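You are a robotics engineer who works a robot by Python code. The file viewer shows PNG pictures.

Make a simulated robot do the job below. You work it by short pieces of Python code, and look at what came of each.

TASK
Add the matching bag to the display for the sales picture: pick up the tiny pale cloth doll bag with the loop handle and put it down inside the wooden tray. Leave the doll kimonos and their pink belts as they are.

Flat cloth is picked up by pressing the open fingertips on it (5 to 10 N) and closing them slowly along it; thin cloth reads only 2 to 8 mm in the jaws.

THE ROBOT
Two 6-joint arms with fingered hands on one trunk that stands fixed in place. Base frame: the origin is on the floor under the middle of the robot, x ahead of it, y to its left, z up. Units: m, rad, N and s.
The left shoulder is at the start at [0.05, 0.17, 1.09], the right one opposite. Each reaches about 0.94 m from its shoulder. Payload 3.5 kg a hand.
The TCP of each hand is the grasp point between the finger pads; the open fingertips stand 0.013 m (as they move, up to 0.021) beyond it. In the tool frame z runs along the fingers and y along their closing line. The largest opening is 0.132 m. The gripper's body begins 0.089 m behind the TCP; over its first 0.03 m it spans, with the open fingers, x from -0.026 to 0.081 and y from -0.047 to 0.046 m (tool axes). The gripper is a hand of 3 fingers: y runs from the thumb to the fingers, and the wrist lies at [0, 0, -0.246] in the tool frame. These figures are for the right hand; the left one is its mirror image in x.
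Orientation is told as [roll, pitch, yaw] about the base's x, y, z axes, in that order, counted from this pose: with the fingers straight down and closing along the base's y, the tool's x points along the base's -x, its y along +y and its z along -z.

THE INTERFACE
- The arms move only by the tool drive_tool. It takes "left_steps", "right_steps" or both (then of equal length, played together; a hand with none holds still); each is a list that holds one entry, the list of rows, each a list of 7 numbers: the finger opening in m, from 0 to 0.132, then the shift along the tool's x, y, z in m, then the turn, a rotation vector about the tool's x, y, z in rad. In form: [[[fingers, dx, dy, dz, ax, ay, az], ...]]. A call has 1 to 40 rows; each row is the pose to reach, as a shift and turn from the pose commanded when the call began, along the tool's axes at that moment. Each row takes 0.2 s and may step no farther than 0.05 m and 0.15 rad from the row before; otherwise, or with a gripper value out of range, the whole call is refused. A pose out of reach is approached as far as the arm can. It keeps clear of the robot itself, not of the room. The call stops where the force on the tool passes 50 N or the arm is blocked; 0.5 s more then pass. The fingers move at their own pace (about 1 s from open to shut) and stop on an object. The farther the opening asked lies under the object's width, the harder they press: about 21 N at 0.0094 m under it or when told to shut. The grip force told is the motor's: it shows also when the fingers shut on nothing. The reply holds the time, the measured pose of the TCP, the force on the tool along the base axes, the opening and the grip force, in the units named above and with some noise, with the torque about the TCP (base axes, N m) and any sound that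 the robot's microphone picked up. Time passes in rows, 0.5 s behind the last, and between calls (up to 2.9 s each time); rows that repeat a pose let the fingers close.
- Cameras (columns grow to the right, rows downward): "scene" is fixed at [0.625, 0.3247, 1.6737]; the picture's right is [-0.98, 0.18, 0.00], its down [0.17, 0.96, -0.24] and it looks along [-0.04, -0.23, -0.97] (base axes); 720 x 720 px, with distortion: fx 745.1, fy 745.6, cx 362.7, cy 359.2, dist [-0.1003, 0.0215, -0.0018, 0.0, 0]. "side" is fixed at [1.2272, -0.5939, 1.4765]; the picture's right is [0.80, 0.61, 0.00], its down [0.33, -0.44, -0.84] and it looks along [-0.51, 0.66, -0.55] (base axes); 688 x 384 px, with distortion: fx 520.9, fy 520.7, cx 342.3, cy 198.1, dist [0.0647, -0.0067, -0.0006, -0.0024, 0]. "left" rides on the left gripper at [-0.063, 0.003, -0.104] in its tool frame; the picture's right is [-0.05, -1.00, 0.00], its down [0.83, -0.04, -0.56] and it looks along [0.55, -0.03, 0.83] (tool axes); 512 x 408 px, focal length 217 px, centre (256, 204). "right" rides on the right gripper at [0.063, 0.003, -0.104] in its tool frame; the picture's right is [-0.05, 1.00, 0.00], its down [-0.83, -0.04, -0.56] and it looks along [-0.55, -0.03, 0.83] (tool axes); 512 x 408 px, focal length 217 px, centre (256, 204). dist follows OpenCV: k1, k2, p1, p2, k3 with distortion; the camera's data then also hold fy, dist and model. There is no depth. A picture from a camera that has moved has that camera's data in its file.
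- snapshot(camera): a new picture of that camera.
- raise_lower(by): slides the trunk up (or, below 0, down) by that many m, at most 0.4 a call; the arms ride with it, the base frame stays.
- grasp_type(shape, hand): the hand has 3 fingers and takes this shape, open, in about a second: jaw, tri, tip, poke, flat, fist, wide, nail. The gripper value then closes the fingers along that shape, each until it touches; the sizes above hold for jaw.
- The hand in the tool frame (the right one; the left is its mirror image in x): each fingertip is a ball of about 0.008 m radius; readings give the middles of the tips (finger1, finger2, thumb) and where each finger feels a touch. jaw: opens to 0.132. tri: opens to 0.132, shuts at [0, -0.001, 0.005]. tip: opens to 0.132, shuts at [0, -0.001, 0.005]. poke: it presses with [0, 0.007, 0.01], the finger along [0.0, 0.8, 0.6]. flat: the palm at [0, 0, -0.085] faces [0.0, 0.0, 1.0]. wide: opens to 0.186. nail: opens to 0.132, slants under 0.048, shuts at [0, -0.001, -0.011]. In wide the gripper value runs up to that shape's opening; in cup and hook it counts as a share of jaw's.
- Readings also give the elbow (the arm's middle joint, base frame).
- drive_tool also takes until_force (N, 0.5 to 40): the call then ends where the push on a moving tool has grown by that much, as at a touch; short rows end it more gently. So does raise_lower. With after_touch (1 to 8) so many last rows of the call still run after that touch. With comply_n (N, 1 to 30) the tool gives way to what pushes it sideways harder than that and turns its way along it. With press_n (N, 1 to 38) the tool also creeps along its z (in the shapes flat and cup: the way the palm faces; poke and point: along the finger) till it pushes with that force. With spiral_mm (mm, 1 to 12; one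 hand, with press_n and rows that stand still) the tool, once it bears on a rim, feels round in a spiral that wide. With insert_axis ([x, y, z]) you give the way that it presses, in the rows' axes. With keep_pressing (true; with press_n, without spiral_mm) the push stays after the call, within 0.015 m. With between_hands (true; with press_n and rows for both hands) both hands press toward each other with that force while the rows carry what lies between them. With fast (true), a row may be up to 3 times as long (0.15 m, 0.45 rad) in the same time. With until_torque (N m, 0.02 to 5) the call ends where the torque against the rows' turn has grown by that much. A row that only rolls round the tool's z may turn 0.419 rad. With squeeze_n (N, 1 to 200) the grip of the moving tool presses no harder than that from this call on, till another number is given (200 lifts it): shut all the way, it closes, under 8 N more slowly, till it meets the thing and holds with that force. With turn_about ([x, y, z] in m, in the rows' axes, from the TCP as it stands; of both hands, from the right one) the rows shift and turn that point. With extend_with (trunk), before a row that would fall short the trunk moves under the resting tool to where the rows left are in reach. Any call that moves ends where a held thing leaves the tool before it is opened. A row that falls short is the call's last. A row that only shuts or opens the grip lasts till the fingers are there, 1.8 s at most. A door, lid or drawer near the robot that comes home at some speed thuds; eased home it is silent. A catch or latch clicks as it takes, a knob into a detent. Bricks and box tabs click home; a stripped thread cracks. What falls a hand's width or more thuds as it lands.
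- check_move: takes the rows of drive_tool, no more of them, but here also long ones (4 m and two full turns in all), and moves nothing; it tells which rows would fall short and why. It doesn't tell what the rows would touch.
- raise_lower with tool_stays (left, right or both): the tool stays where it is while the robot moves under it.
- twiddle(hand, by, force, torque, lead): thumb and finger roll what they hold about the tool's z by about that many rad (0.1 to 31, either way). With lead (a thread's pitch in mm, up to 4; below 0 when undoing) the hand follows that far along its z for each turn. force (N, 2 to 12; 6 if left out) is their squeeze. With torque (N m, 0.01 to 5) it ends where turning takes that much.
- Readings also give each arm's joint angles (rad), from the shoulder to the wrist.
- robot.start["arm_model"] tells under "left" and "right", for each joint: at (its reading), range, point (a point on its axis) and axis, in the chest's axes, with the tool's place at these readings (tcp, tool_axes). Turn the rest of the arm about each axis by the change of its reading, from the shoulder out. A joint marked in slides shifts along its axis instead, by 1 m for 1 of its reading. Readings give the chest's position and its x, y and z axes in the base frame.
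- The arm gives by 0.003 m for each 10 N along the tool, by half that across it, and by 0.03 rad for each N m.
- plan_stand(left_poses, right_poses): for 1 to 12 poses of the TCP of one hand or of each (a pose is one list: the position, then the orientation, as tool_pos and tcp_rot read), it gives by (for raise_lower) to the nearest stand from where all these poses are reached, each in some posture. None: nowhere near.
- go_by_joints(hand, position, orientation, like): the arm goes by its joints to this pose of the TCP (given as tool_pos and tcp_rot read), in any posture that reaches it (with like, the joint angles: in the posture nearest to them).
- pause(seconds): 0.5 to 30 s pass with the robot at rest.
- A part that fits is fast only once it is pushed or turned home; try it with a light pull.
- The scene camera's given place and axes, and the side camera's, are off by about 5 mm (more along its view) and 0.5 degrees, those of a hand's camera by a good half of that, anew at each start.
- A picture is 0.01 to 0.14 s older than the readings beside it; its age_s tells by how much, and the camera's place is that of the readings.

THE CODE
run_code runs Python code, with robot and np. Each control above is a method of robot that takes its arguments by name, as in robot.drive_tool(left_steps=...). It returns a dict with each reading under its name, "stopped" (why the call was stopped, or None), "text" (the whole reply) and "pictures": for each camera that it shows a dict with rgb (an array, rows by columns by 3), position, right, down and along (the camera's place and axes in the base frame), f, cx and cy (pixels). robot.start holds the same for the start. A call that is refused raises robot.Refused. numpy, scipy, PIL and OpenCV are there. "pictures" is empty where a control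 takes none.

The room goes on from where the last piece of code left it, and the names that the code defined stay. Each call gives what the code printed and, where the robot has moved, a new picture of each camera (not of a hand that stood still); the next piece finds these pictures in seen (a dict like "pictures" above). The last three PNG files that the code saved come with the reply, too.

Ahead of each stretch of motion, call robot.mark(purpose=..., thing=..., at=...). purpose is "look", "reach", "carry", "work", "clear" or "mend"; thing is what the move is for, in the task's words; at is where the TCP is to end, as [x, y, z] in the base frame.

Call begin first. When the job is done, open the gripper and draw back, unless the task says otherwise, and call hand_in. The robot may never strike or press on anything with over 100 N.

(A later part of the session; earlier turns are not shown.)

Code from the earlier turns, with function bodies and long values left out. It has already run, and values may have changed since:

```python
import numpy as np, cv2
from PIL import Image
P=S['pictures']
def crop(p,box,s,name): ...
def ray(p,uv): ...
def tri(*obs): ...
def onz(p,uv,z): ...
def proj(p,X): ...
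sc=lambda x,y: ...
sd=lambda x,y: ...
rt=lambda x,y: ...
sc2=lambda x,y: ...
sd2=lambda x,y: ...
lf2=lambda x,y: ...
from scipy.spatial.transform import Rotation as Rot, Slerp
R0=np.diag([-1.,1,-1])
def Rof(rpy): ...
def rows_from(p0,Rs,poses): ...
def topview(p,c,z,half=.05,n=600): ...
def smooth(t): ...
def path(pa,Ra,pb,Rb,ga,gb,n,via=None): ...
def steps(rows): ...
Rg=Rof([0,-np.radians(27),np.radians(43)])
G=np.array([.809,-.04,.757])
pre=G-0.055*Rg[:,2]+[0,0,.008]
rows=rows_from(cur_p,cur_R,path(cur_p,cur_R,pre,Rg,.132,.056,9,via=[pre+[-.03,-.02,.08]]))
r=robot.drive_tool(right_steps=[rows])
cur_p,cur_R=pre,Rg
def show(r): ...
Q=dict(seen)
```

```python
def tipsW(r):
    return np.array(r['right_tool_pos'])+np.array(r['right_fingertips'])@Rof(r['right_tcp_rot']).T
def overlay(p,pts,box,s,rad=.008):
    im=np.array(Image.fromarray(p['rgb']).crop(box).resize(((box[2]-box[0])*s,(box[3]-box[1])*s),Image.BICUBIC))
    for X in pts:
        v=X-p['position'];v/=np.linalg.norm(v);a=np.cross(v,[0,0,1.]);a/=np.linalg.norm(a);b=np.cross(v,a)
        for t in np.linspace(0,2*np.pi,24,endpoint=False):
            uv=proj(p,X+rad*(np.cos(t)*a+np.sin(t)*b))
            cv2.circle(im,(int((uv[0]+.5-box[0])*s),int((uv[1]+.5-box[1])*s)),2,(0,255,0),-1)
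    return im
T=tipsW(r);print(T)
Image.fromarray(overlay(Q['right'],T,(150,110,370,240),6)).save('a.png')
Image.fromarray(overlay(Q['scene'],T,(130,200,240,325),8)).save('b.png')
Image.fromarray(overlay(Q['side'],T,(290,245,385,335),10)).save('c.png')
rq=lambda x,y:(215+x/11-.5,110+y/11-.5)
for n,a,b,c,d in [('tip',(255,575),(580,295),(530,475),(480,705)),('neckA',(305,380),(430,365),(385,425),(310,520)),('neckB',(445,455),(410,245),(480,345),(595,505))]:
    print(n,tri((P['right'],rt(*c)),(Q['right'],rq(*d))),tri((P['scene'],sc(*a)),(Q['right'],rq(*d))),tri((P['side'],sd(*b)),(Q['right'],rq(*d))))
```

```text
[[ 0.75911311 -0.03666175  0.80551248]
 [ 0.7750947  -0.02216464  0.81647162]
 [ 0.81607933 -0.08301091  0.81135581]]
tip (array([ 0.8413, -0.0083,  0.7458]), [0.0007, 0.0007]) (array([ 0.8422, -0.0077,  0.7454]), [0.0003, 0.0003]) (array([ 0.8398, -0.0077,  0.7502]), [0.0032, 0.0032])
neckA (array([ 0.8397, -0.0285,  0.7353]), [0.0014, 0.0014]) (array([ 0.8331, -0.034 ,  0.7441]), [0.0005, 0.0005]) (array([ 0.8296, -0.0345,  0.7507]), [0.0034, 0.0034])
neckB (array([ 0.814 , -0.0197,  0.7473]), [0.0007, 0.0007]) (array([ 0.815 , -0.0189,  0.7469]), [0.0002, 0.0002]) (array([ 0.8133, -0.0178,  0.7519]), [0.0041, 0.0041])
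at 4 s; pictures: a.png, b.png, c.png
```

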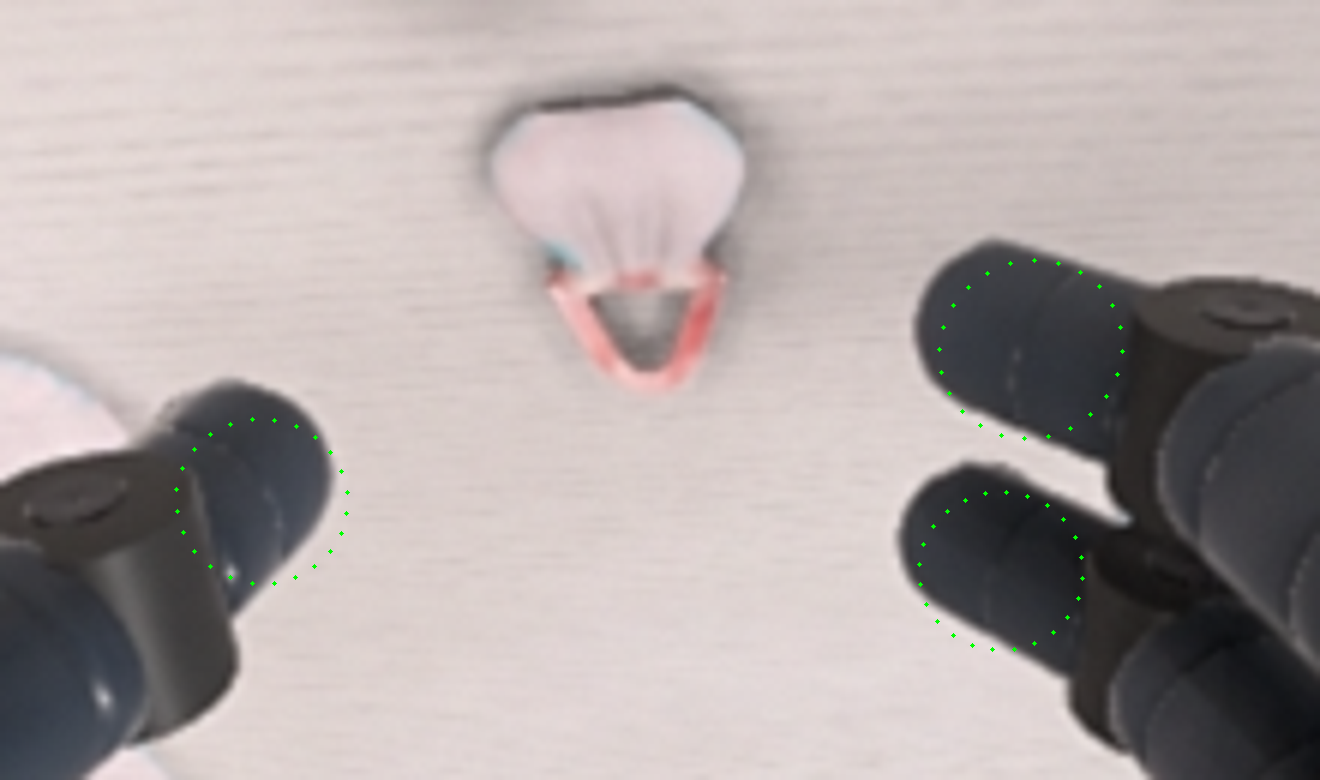

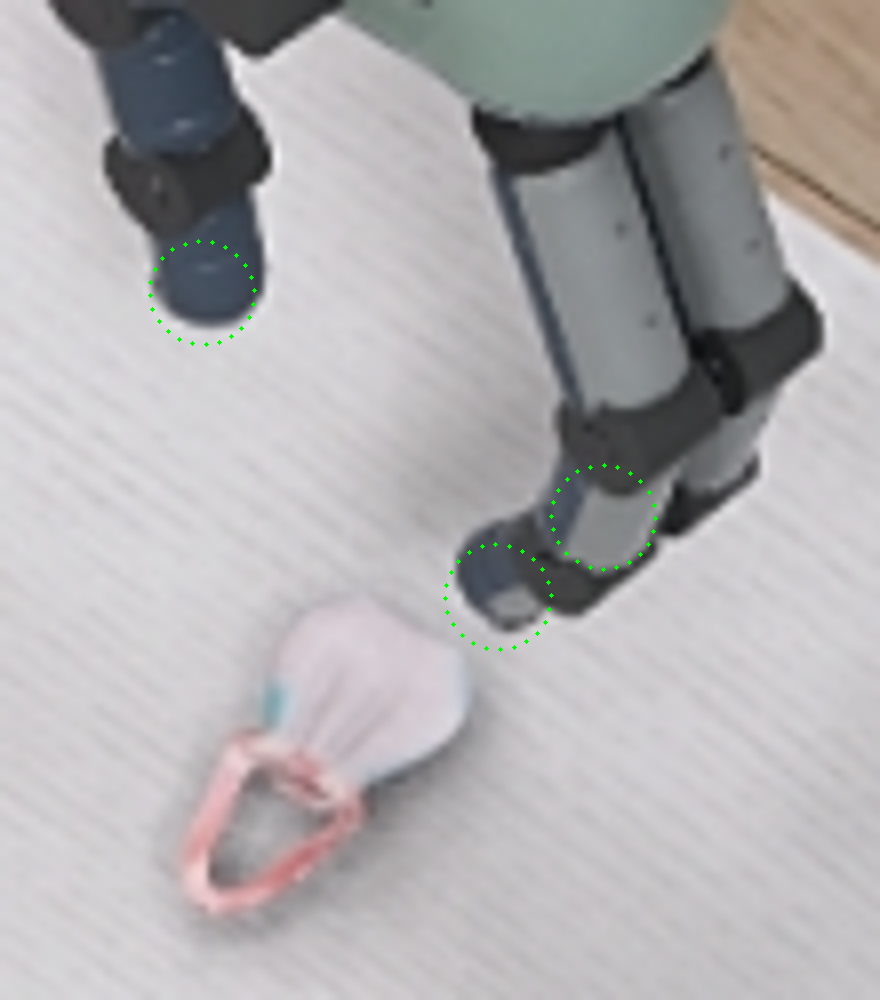

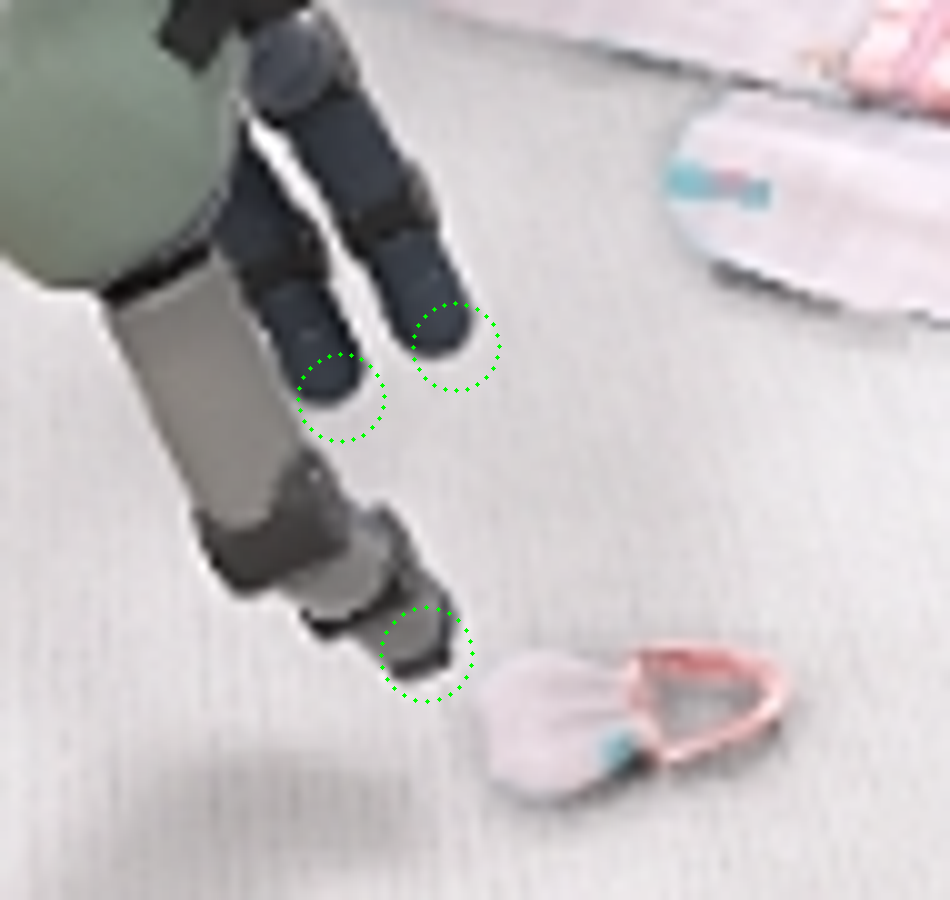

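```python
def corr(p,du,dv):
    q=dict(p);q['cx']=p['cx']+du;q['cy']=p['cy']+dv;return q
Cs,Cd,Cr=corr(Q['scene'],1.1,-2.7),corr(Q['side'],-2,-3.5),corr(Q['right'],-2.7,-3.0)
for n,a,b,c,d in [('tip',(255,575),(580,295),(530,475),(480,705)),('neckA',(305,380),(430,365),(385,425),(310,520)),('neckB',(445,455),(410,245),(480,345),(595,505)),('teal',(345,330),(380,358),(0,0),(310,465))]:
    print(n,tri((Cs,sc(*a)),(Cr,rq(*d)),(Cd,sd(*b))),tri((Cs,sc(*a)),(Cr,rq(*d))),tri((Cs,sc(*a)),(Cd,sd(*b))))
# table height from flat marks of the kimono
print(tri((corr(P['scene'],1.1,-2.7),sc2(509,68)),(corr(P['side'],-2,-3.5),sd2(132,612))))
Image.fromarray(np.vstack([np.hstack([topview(k,(.81,-.037),z,half=.04,n=480) for k in (Cs,Cd,Cr)]) for z in (.744,.748)])).save('b.png')
```

```text
tip (array([ 0.8438, -0.0039,  0.7457]), [0.0002, 0.001, 0.0009]) (array([ 0.8433, -0.0036,  0.7468]), [0.0001, 0.0001]) (array([ 0.8439, -0.0043,  0.7449]), [0.0, 0.0])
neckA (array([ 0.8341, -0.0303,  0.745 ]), [0.0005, 0.0003, 0.0005]) (array([ 0.8345, -0.03  ,  0.7447]), [0.0002, 0.0002]) (array([ 0.834 , -0.0302,  0.7448]), [0.0005, 0.0005])
neckB (array([ 0.8169, -0.0145,  0.7473]), [0.0008, 0.0005, 0.001]) (array([ 0.8163, -0.015 ,  0.7477]), [0.0003, 0.0003]) (array([ 0.8172, -0.0146,  0.7477]), [0.0008, 0.0008])
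teal (array([ 0.8278, -0.0353,  0.7466]), [0.0002, 0.0001, 0.0002]) (array([ 0.828 , -0.0353,  0.7463]), [0.0, 0.0]) (array([ 0.8277, -0.0353,  0.7466]), [0.0002, 0.0002])
(array([0.6328, 0.1155, 0.742 ]), [0.0008, 0.0008])
at 4 s; pictures: b.png
```

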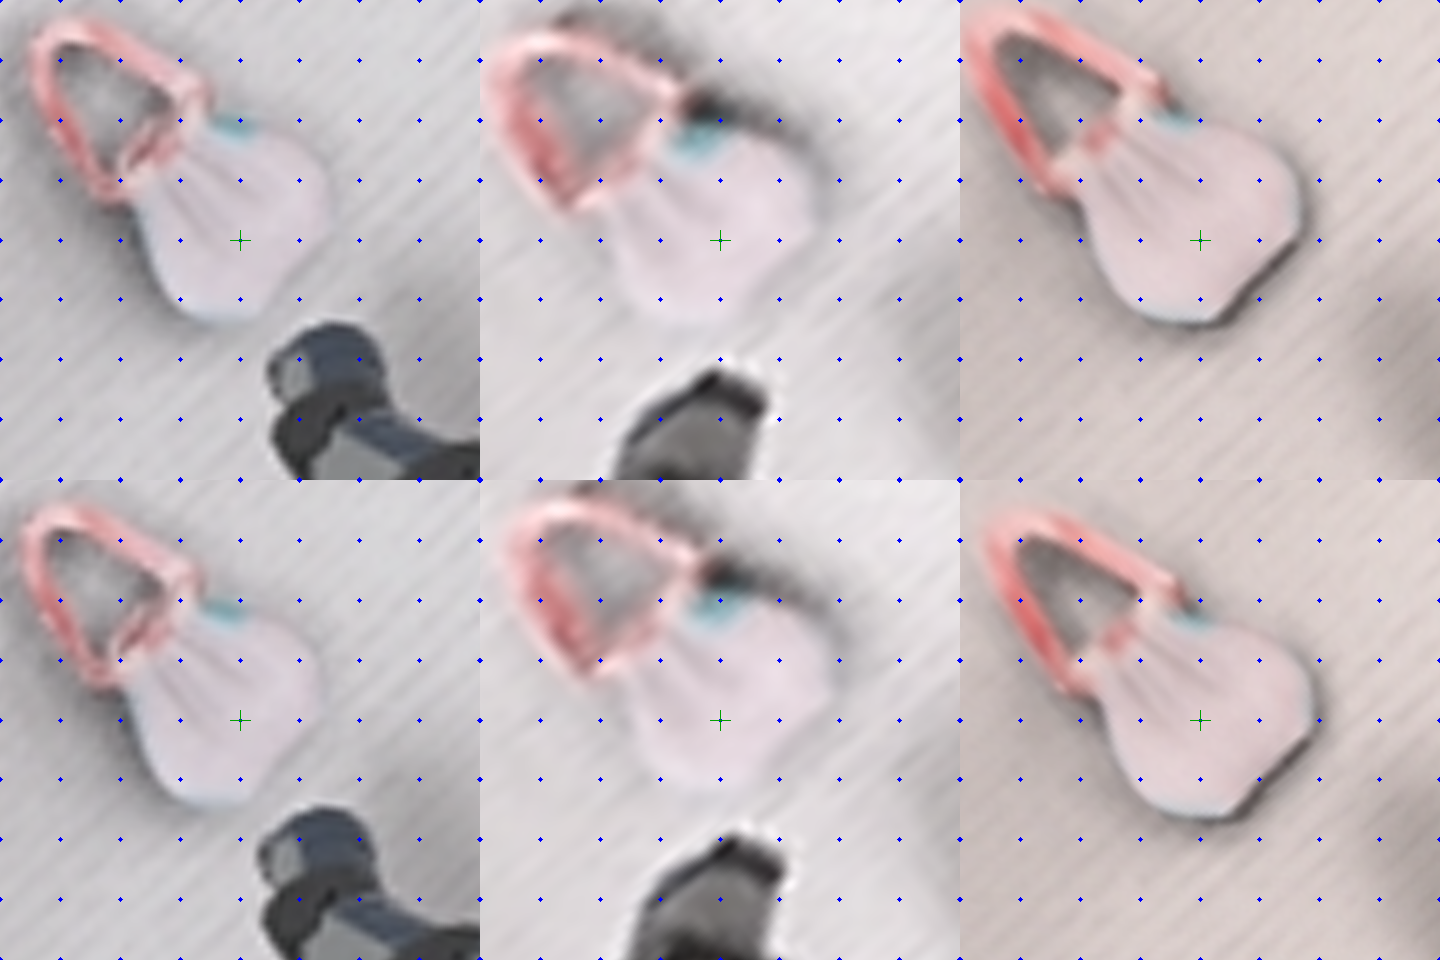

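```python
f1=np.array([.0124,.0238,.0046]);th=np.array([.0005,-.0238,.0038]);mid=(f1+th)/2
def grasp_R(ang,lean):
    e=(f1-th)/np.linalg.norm(f1-th);zt=np.array([0,0,1.]);zt=zt-e*(e@zt);zt/=np.linalg.norm(zt)
    a=np.radians(ang);u=np.array([-np.sin(a),np.cos(a),0]);t=np.radians(lean)
    zw=np.array([np.cos(a)*np.sin(t),np.sin(a)*np.sin(t),-np.cos(t)])
    return np.stack([u,zw,np.cross(u,zw)],1)@np.stack([e,zt,np.cross(e,zt)],1).T
Mxy=np.array([.8128,-.0362])
for lean in (26,28,30,32):
    R=grasp_R(44,lean);p=np.r_[Mxy,.742]-R@mid
    w=p-.246*R[:,2]
    print(lean,p.round(4),np.linalg.norm(w-[.05,-.1707,1.089]).round(4),Rot.from_matrix(R@R0).as_euler('xyz').round(3),robot.check_move(right_steps=[rows_from(cur_p,cur_R,[(.048,p,R)])])['text'].split('\n')[0])
Rg=grasp_R(44,30)
p1=np.r_[Mxy,.763]-Rg@mid
rows=rows_from(cur_p,cur_R,path(cur_p,cur_R,p1,Rg,.056,.048,4,via=[p1+[0,0,.025]]))
print(p1,steps(rows))
robot.mark(purpose="reach",thing="tiny pale cloth doll bag",at=list(map(float,p1)))
r=robot.drive_tool(right_steps=[rows]);cur_p,cur_R=p1,Rg
show(r);print(tipsW(r))
```

```text
26 [ 0.8167 -0.0347  0.7485] 0.7045 [ 0.133 -0.435  0.497] right hand would fall short: row 1 (row 1: joint 3 at its end (1 is at the shoulder); short by 0.008 m and 0.017 rad; the last pose is in reach with the trunk moved by -0.05 m; with extend_with the robot looks for a place from which the rows are in reach)
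28 [ 0.8165 -0.0349  0.7486] 0.6992 [ 0.144 -0.469  0.493] every row is in reach
30 [ 0.8163 -0.0351  0.7487] 0.6941 [ 0.155 -0.503  0.488] every row is in reach
32 [ 0.8162 -0.0352  0.7489] 0.6892 [ 0.166 -0.536  0.482] every row is in reach
[ 0.81633103 -0.03505973  0.76974345] (np.float64(0.018), np.float64(0.07))
time_s: 5.3
right_tool_pos: [0.8148, -0.0342, 0.7699]
right_tcp_rot: [0.152, -0.502, 0.488]
right_contact_force: [-0.7, -0.3, 0.0]
right_ft_torque: [0.01, 0.0, 0.05]
right_gripper_width: 0.0492
right_grip_force: 0.0
right_shape: tip
right_fingertips: [[0.0116, 0.032, 0.0039], [-0.0122, 0.0323, 0.0051], [-0.0007, -0.0329, 0.0044]]
right_joint angles: [-0.068, 1.417, 0.0, 0.269, 0.396, -1.045, -2.168]
right_elbow: [0.631, -0.13, 0.9996]
right joints allow a turn about the tool's z of: [5.061, -0.698]
trunk travel left (down, up): [-0.575, 0.135]
chest position: [0.0003, -0.0004, 1.0885]
chest axes: [[1.0, 0.0, -0.0003], [0.0, 1.0, -0.0004], [0.0003, 0.0004, 1.0]] | stopped: None
[[ 7.90289882e-01 -1.07307424e-02  7.65186397e-01]
 [ 8.08978726e-01 -2.68854281e-04  7.75638477e-01]
 [ 8.34243014e-01 -5.99433461e-02  7.62057211e-01]]
at 5 s; pictures: scene, right, side
```

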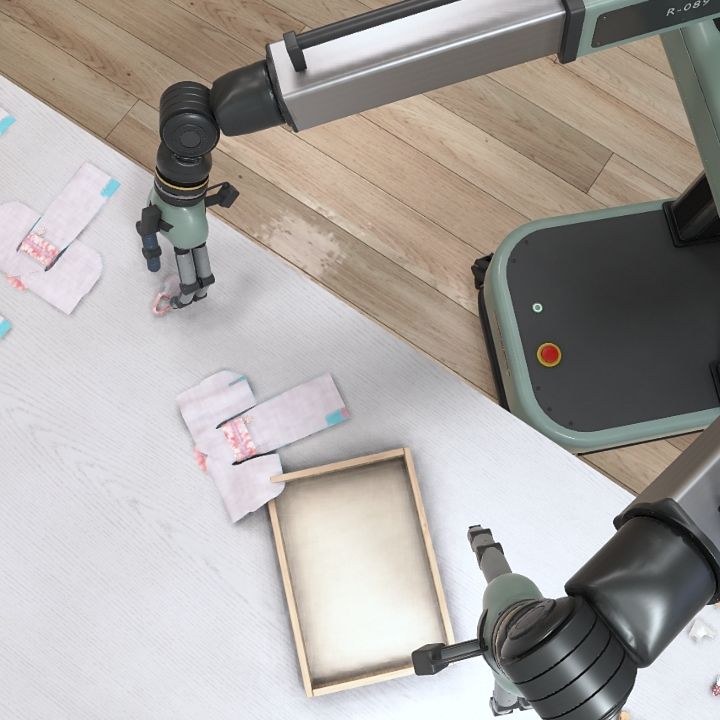

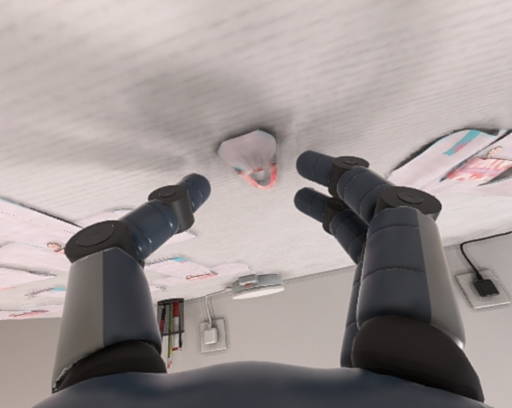

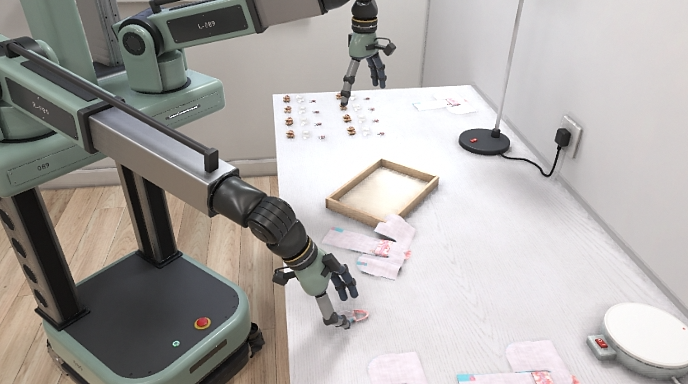

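```python
Q2=dict(seen);Cr2=corr(Q2['right'],-3,-3.3)
T=tipsW(r);Td=T.copy();Td[:,2]-=T[2,2]-.748
Image.fromarray(overlay(Cr2,list(T)+list(Td[[0,2]]),(160,90,350,230),6)).save('a.png')
ims=[]
for z in (.742,.745,.748):
    im=topview(Cr2,(.81,-.037),z,half=.04,n=480)
    px=lambda X:(int(240-(X[1]+.037)*6000),int(240-(X[0]-.81)*6000))
    cv2.line(im,px(T[0]),px(T[2]),(0,200,0),1)
    for X in T: cv2.circle(im,px(X),48,(0,200,0),1)
    ims.append(im)
Image.fromarray(np.hstack(ims)).save('b.png')
```

```text
at 5 s; pictures: a.png, b.png
```

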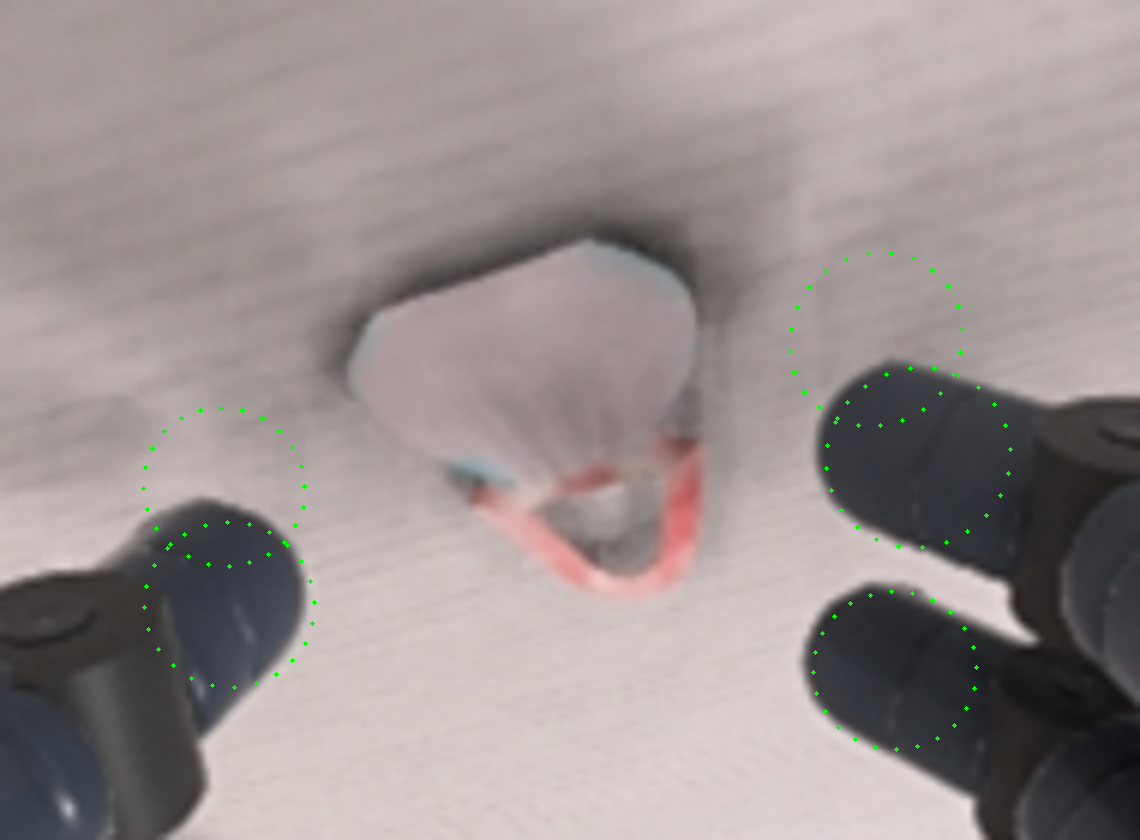

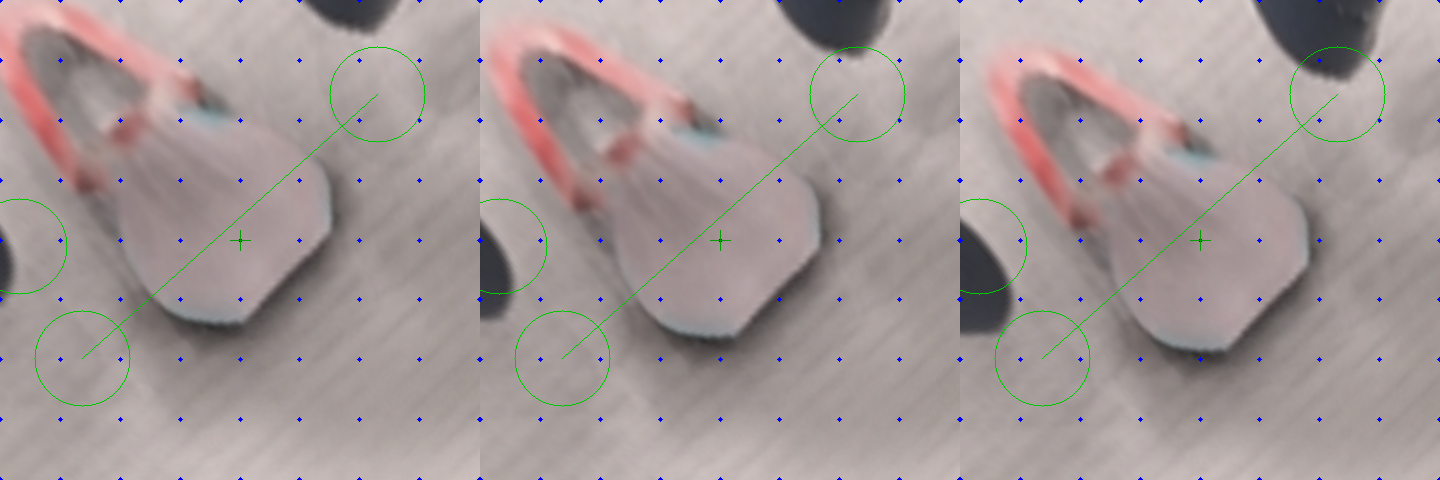

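```python
sh=np.array([-.0005,-.0018,0])
poses=[(.048,cur_p+sh*min(1,i/3)+[0,0,-.003*i],Rg) for i in range(1,9)]
robot.mark(purpose="reach",thing="tiny pale cloth doll bag",at=[.8158,-.0368,.754])
r=robot.drive_tool(right_steps=[rows_from(cur_p,cur_R,poses)],until_force=2.5)
show(r);print(tipsW(r))
```

```text
time_s: 7.0
right_tool_pos: [0.8139, -0.0387, 0.7589]
right_tcp_rot: [0.149, -0.504, 0.489]
right_contact_force: [0.8, -0.1, 2.5]
right_ft_torque: [-0.1, -0.05, -0.02]
right_gripper_width: 0.0479
right_grip_force: 0.1
right_shape: tip
right_fingertips: [[0.0116, 0.032, 0.0039], [-0.0122, 0.0323, 0.0051], [-0.0007, -0.0329, 0.0044]]
right_touch: [-, -, [0.0048, -0.0376, 0.0143]]
right_joint angles: [-0.065, 1.401, 0.0, 0.269, 0.398, -1.031, -2.178]
right_elbow: [0.6296, -0.1327, 0.9917]
right joints allow a turn about the tool's z of: [5.061, -0.698]
trunk travel left (down, up): [-0.575, 0.135]
chest position: [0.0001, -0.0005, 1.0885]
chest axes: [[1.0, 0.0, -0.0001], [0.0, 1.0, -0.0003], [0.0001, 0.0003, 1.0]]
stopped in row 6 (right hand): the force on the tool changed by as much as was asked; the commanded pose now lies on the row's line, as far along as the tool got | stopped: stopped in row 6 (right hand): the force on the tool changed by as much as was asked; the commanded pose now lies on the row's line, as far along as the tool got
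[[ 0.78941465 -0.0152264   0.75408047]
 [ 0.80807675 -0.00475837  0.7645741 ]
 [ 0.83335491 -0.0644628   0.75115115]]
at 7 s; pictures: scene, right, side
```

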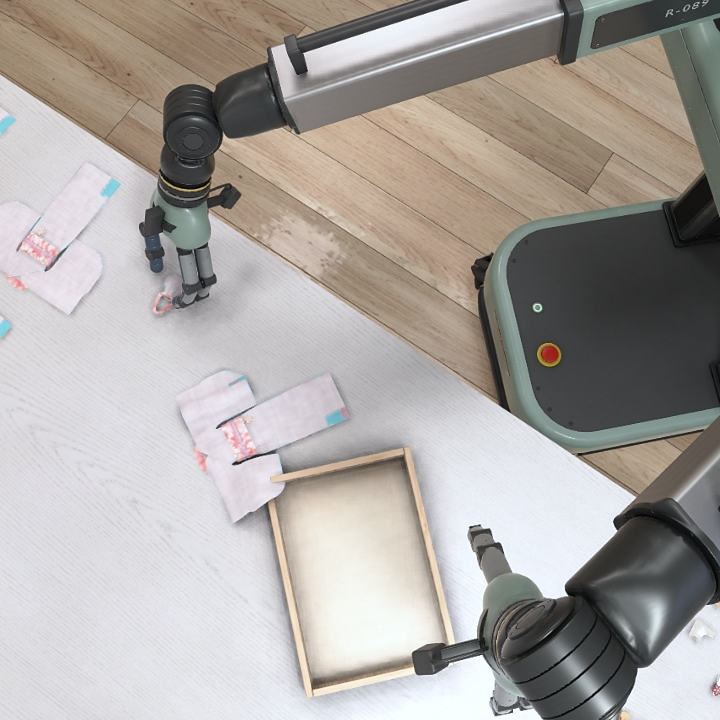

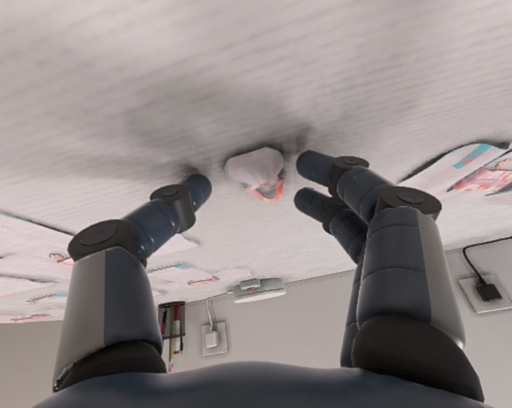

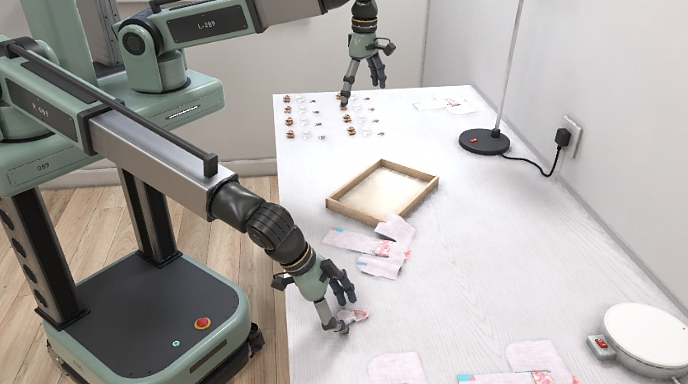

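```python
Q3=dict(seen);Cr3=corr(Q3['right'],-3,-3.3)
Rm=Rof(r['right_tcp_rot']);print('touch',np.array(r['right_tool_pos'])+Rm@np.array([0.0048,-0.0376,0.0143]))
T=tipsW(r)
im=overlay(Cr3,list(T),(165,110,345,230),7)
im=np.clip((im.astype(float)-20)*1.35,0,255).astype(np.uint8)
Image.fromarray(im).save('a.png')
crop(Q3['side'],(310,285,385,345),13,'b.png')
Image.fromarray(np.vstack([np.hstack([topview(k,(.81,-.037),z,half=.03,n=360) for k in (Cs,Cd,Cr,Cr3)]) for z in (.741,.744,.747)])).save('c.png')
```

```text
touch [ 0.8350676  -0.06715168  0.73931111]
at 7 s; pictures: a.png, b.png, c.png
```

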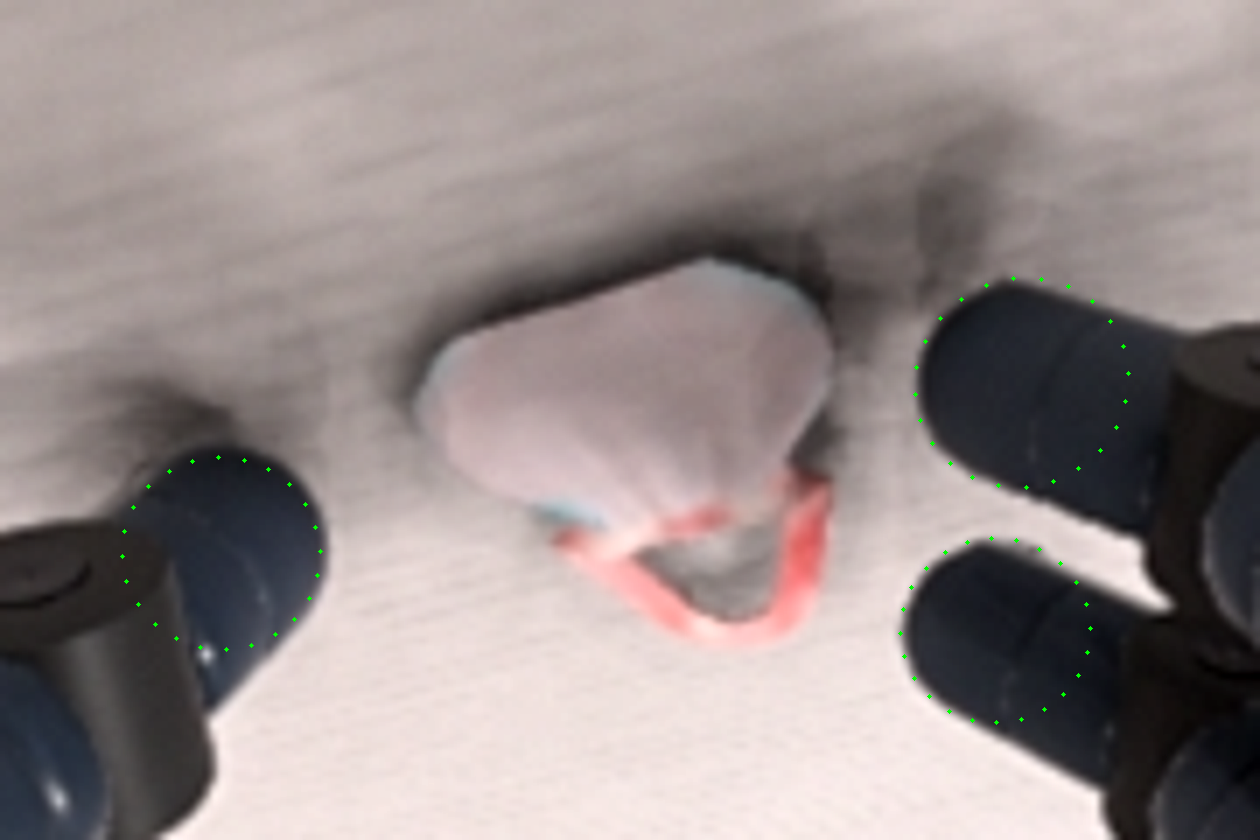

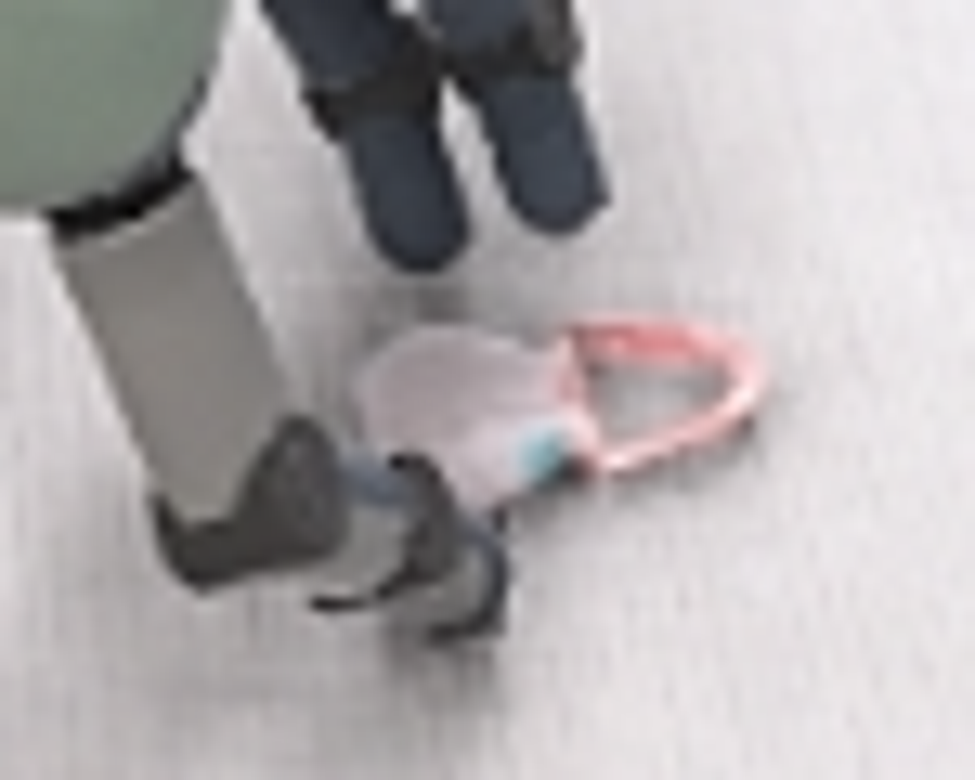

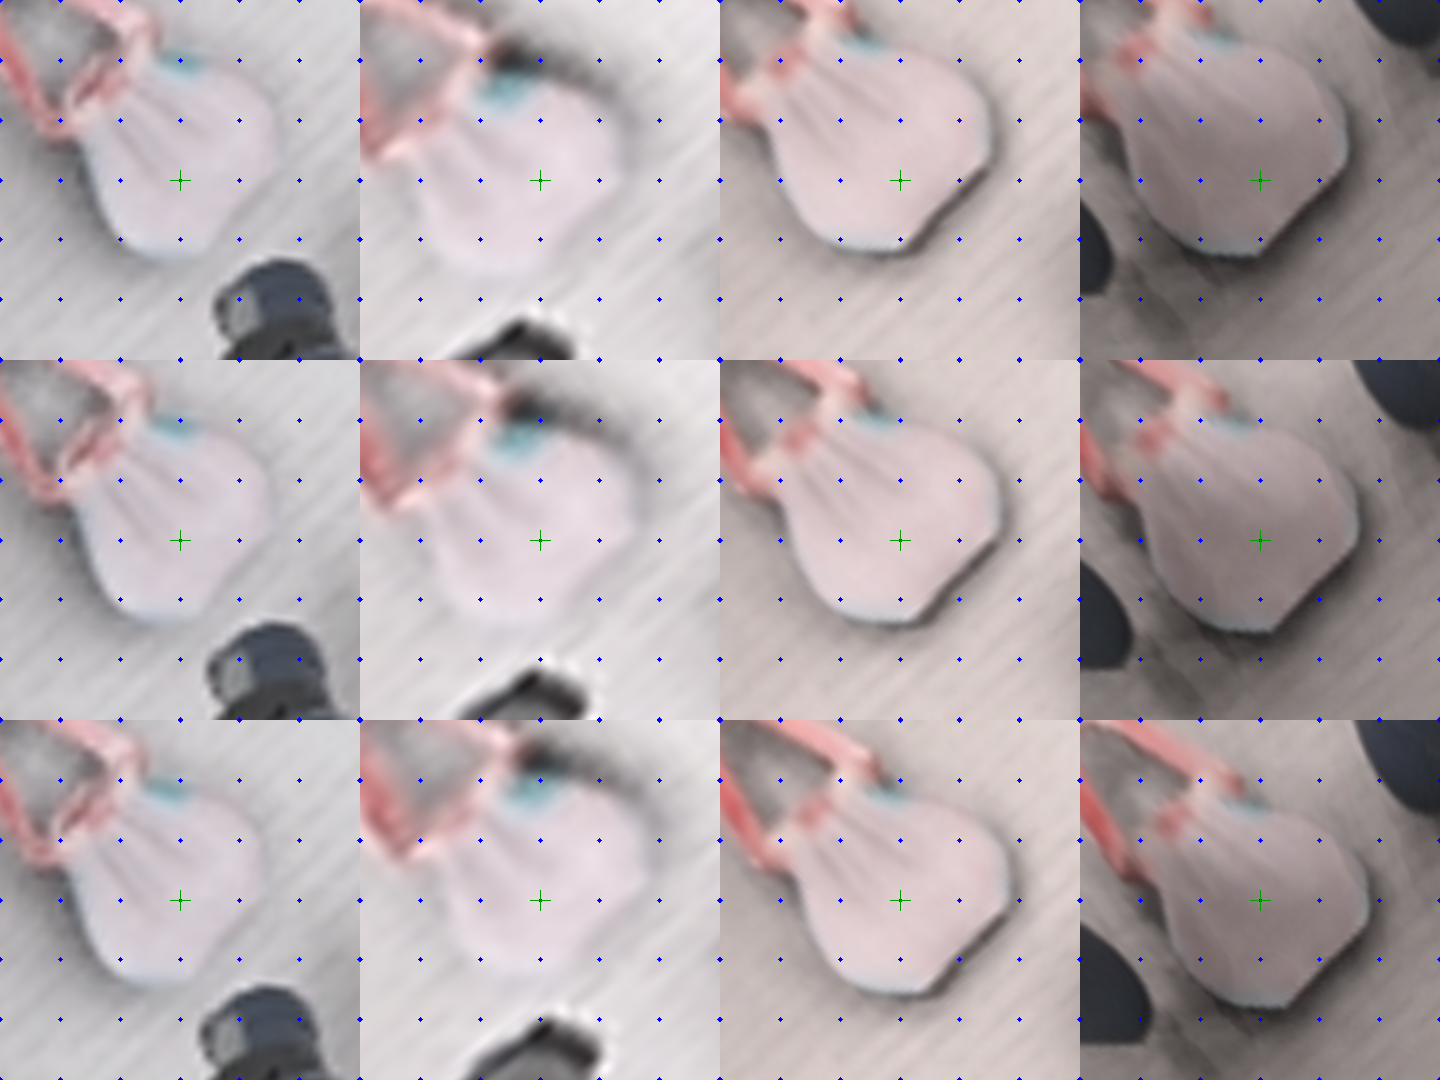

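```python
z0=np.zeros(3)
gs=[.043,.038,.033,.028,.023,.018,.018,.018]
d=np.array([.0005,.0018,-.002])
poses=[(g,d*min(1,(i+1)/3),Rg) for i,g in enumerate(gs)]
robot.mark(purpose="reach",thing="tiny pale cloth doll bag",at=[.8145,-.037,.757])
r=robot.drive_tool(right_steps=[rows_from(z0,Rg,poses)],squeeze_n=7)
show(r);print(tipsW(r))
crop(robot.snapshot(camera='right')['pictures']['right'],(165,110,345,230),7,'a.png')
```

```text
time_s: 10.3
right_tool_pos: [0.8152, -0.0353, 0.7591]
right_tcp_rot: [0.152, -0.502, 0.488]
right_contact_force: [0.2, 0.2, 1.4]
right_mean force: [0.2, 0.06, 0.2]
right_ft_torque: [-0.01, 0.05, 0.01]
right_gripper_width: 0.0169
right_grip_force: 0.6
right_shape: tip
right_fingertips: [[0.0117, 0.0159, 0.0055], [-0.0119, 0.0167, 0.0055], [-0.0003, -0.0147, 0.0029]]
right_touch: [[0.0154, 0.0143, 0.0141], -, -]
right_joint angles: [-0.068, 1.4, 0.0, 0.271, 0.401, -1.03, -2.176]
right_elbow: [0.628, -0.1334, 0.9906]
right joints allow a turn about the tool's z of: [5.061, -0.698]
trunk travel left (down, up): [-0.575, 0.135]
chest position: [0.0002, -0.0004, 1.0885]
chest axes: [[1.0, 0.0, -0.0002], [0.0, 1.0, -0.0003], [0.0002, 0.0003, 1.0]] | stopped: None
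[[ 0.79966875 -0.02480779  0.75081484]
 [ 0.81751989 -0.01443674  0.76227687]
 [ 0.82420351 -0.04647438  0.75478027]]
at 10 s; pictures: scene, right, side, a.png
```

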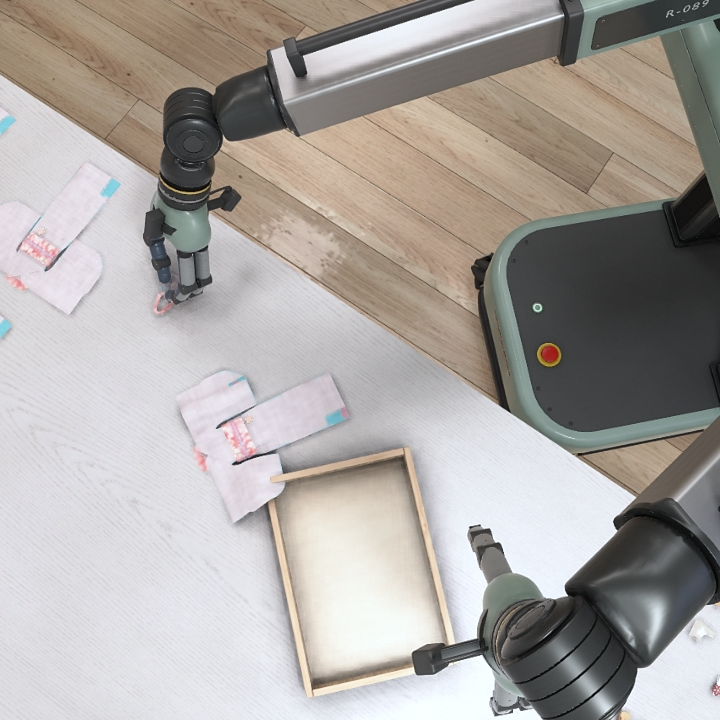

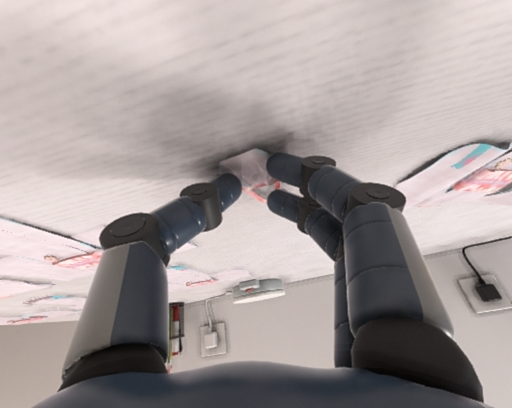

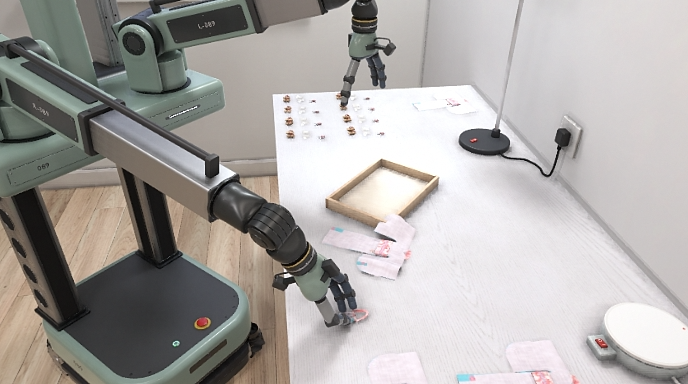

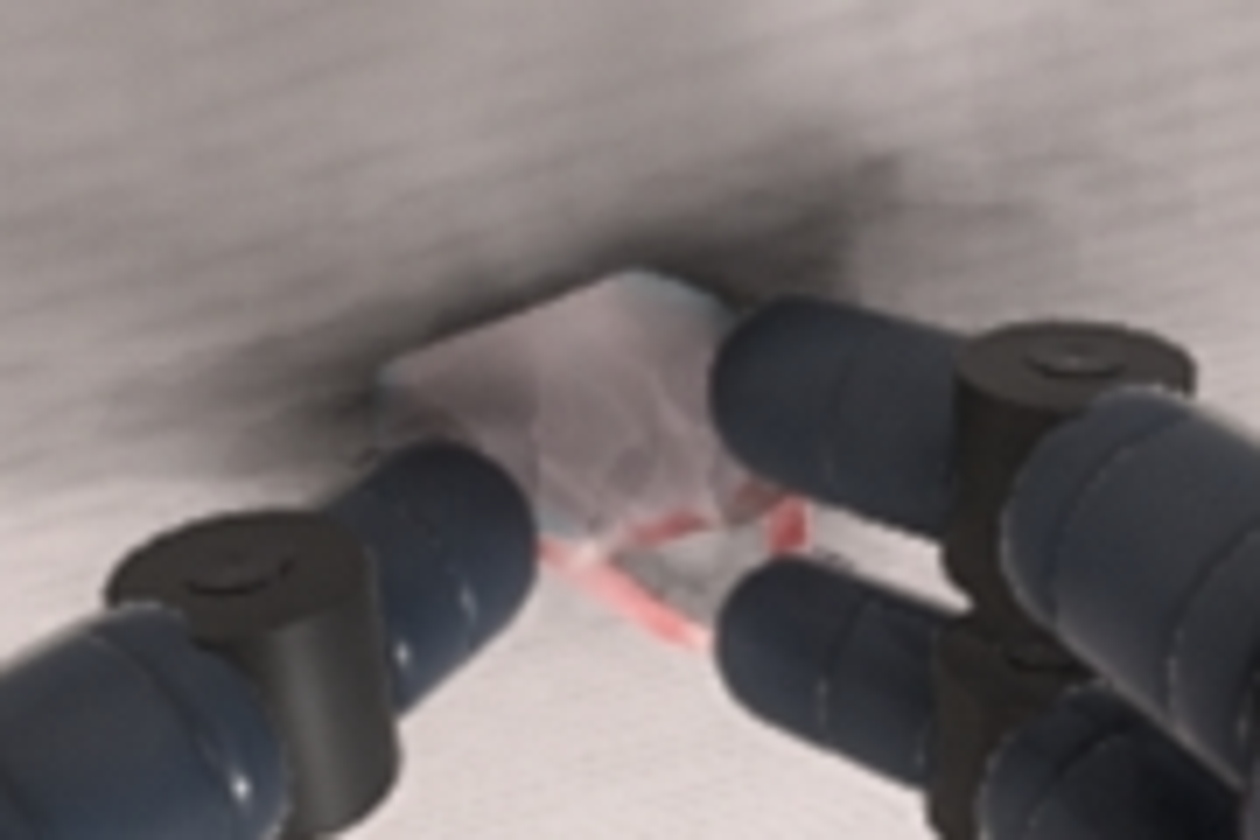

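```python
cur_p=np.array(r['right_tool_pos']);cur_R=Rg
f1=np.array([.012,.021,-.011]);th=np.array([0,-.021,-.011]);mid=(f1+th)/2
Rn=grasp_R(14,24.5)
print(Rot.from_matrix(Rn@R0).as_euler('xyz').round(3))
pg=np.array([.816,-.038,.749])-Rn@mid
print(pg,robot.check_move(right_steps=[rows_from(cur_p,cur_R,[(.046,pg+[0,0,-.003],Rn)])])['text'].split('\n')[0])
p2=pg+[-.006,0,.04]
sl=Slerp([0,1],Rot.from_matrix([cur_R,Rn]))
poses=[]
for g,a,b in [(.022,.2,0),(.04,.5,.12),(.07,.75,.35),(.1,.9,.6),(.125,.98,.83),(.132,1,1)]:
    p=cur_p+(p2-cur_p)*np.array([b,b,a]);poses.append((g,p,sl(b).as_matrix()))
rows=rows_from(cur_p,cur_R,poses);print(p2,steps(rows))
print(robot.check_move(right_steps=[rows])['text'])
```

```text
[ 0.125 -0.41  -0.06 ]
[ 0.82591865 -0.03722579  0.74138285] every row is in reach
[ 0.81991865 -0.03722579  0.78138285] (np.float64(0.007), np.float64(0.142))
every row is in reach
right fingertips at the last pose, as now bent (base frame): [[0.811, -0.021, 0.772], [0.833, -0.022, 0.782], [0.821, -0.052, 0.775]]
at 10 s; pictures: scene, side
```

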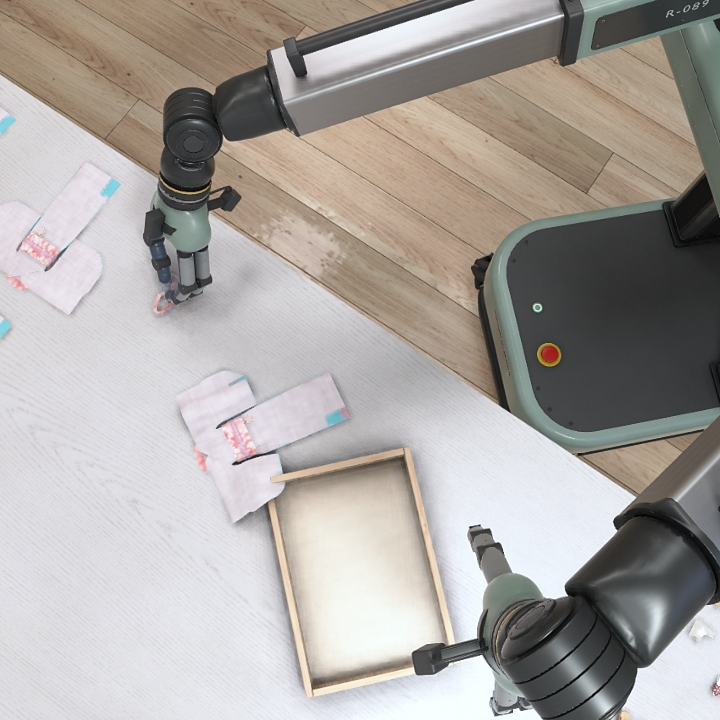

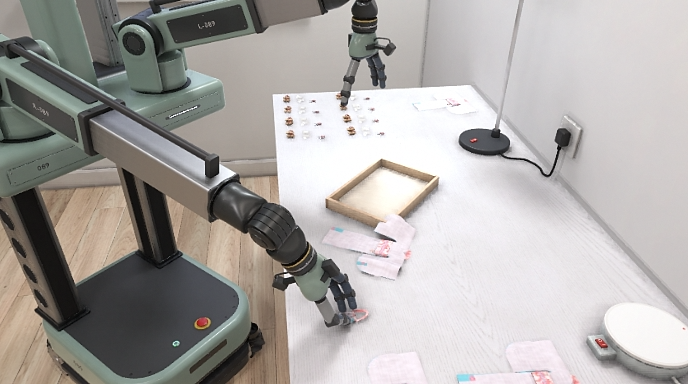

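```python
robot.mark(purpose="mend",thing="tiny pale cloth doll bag",at=list(map(float,p2)))
r=robot.drive_tool(right_steps=[rows]);cur_p,cur_R=p2,Rn
r=robot.grasp_type(shape='nail',hand='right')
show(r);print(tipsW(r))
Q4={k:robot.snapshot(camera=k)['pictures'][k] for k in ('scene','side','right')}
Cs4,Cd4,Cr4=corr(Q4['scene'],1.1,-2.7),corr(Q4['side'],-2,-3.5),corr(Q4['right'],-3,-3.3)
Image.fromarray(np.vstack([np.hstack([topview(k,(.815,-.035),.744,half=.04,n=480) for k in ks]) for ks in ((Cs,Cd,Cr),(Cs4,Cd4,Cr4))])).save('b.png')
crop(Q4['right'],(190,90,330,210),8,'a.png')
```

```text
time_s: 13.1
right_tool_pos: [0.8196, -0.0376, 0.7787]
right_tcp_rot: [0.125, -0.411, -0.058]
right_contact_force: [-0.3, 0.9, -0.4]
right_ft_torque: [-0.01, -0.03, -0.04]
right_gripper_width: 0.1314
right_grip_force: 0.1
right_shape: nail
right_fingertips: [[0.0126, 0.0735, 0.0048], [-0.0126, 0.0734, 0.0051], [0.0003, -0.0752, 0.0043]]
right_joint angles: [-0.159, 1.445, 0.0, 0.265, 0.045, -1.019, -1.396]
right_elbow: [0.6242, -0.0788, 1.0147]
trunk travel left (down, up): [-0.575, 0.135]
chest position: [0.0003, -0.0003, 1.0885]
chest axes: [[1.0, 0.0, -0.0003], [0.0, 1.0, -0.0004], [0.0003, 0.0004, 1.0]] | stopped: None
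[[ 0.81057541  0.03657282  0.7777005 ]
 [ 0.83375806  0.0351648   0.78748426]
 [ 0.82047255 -0.1118526   0.76607423]]
at 13 s; pictures: scene, right, side, b.png, a.png
```

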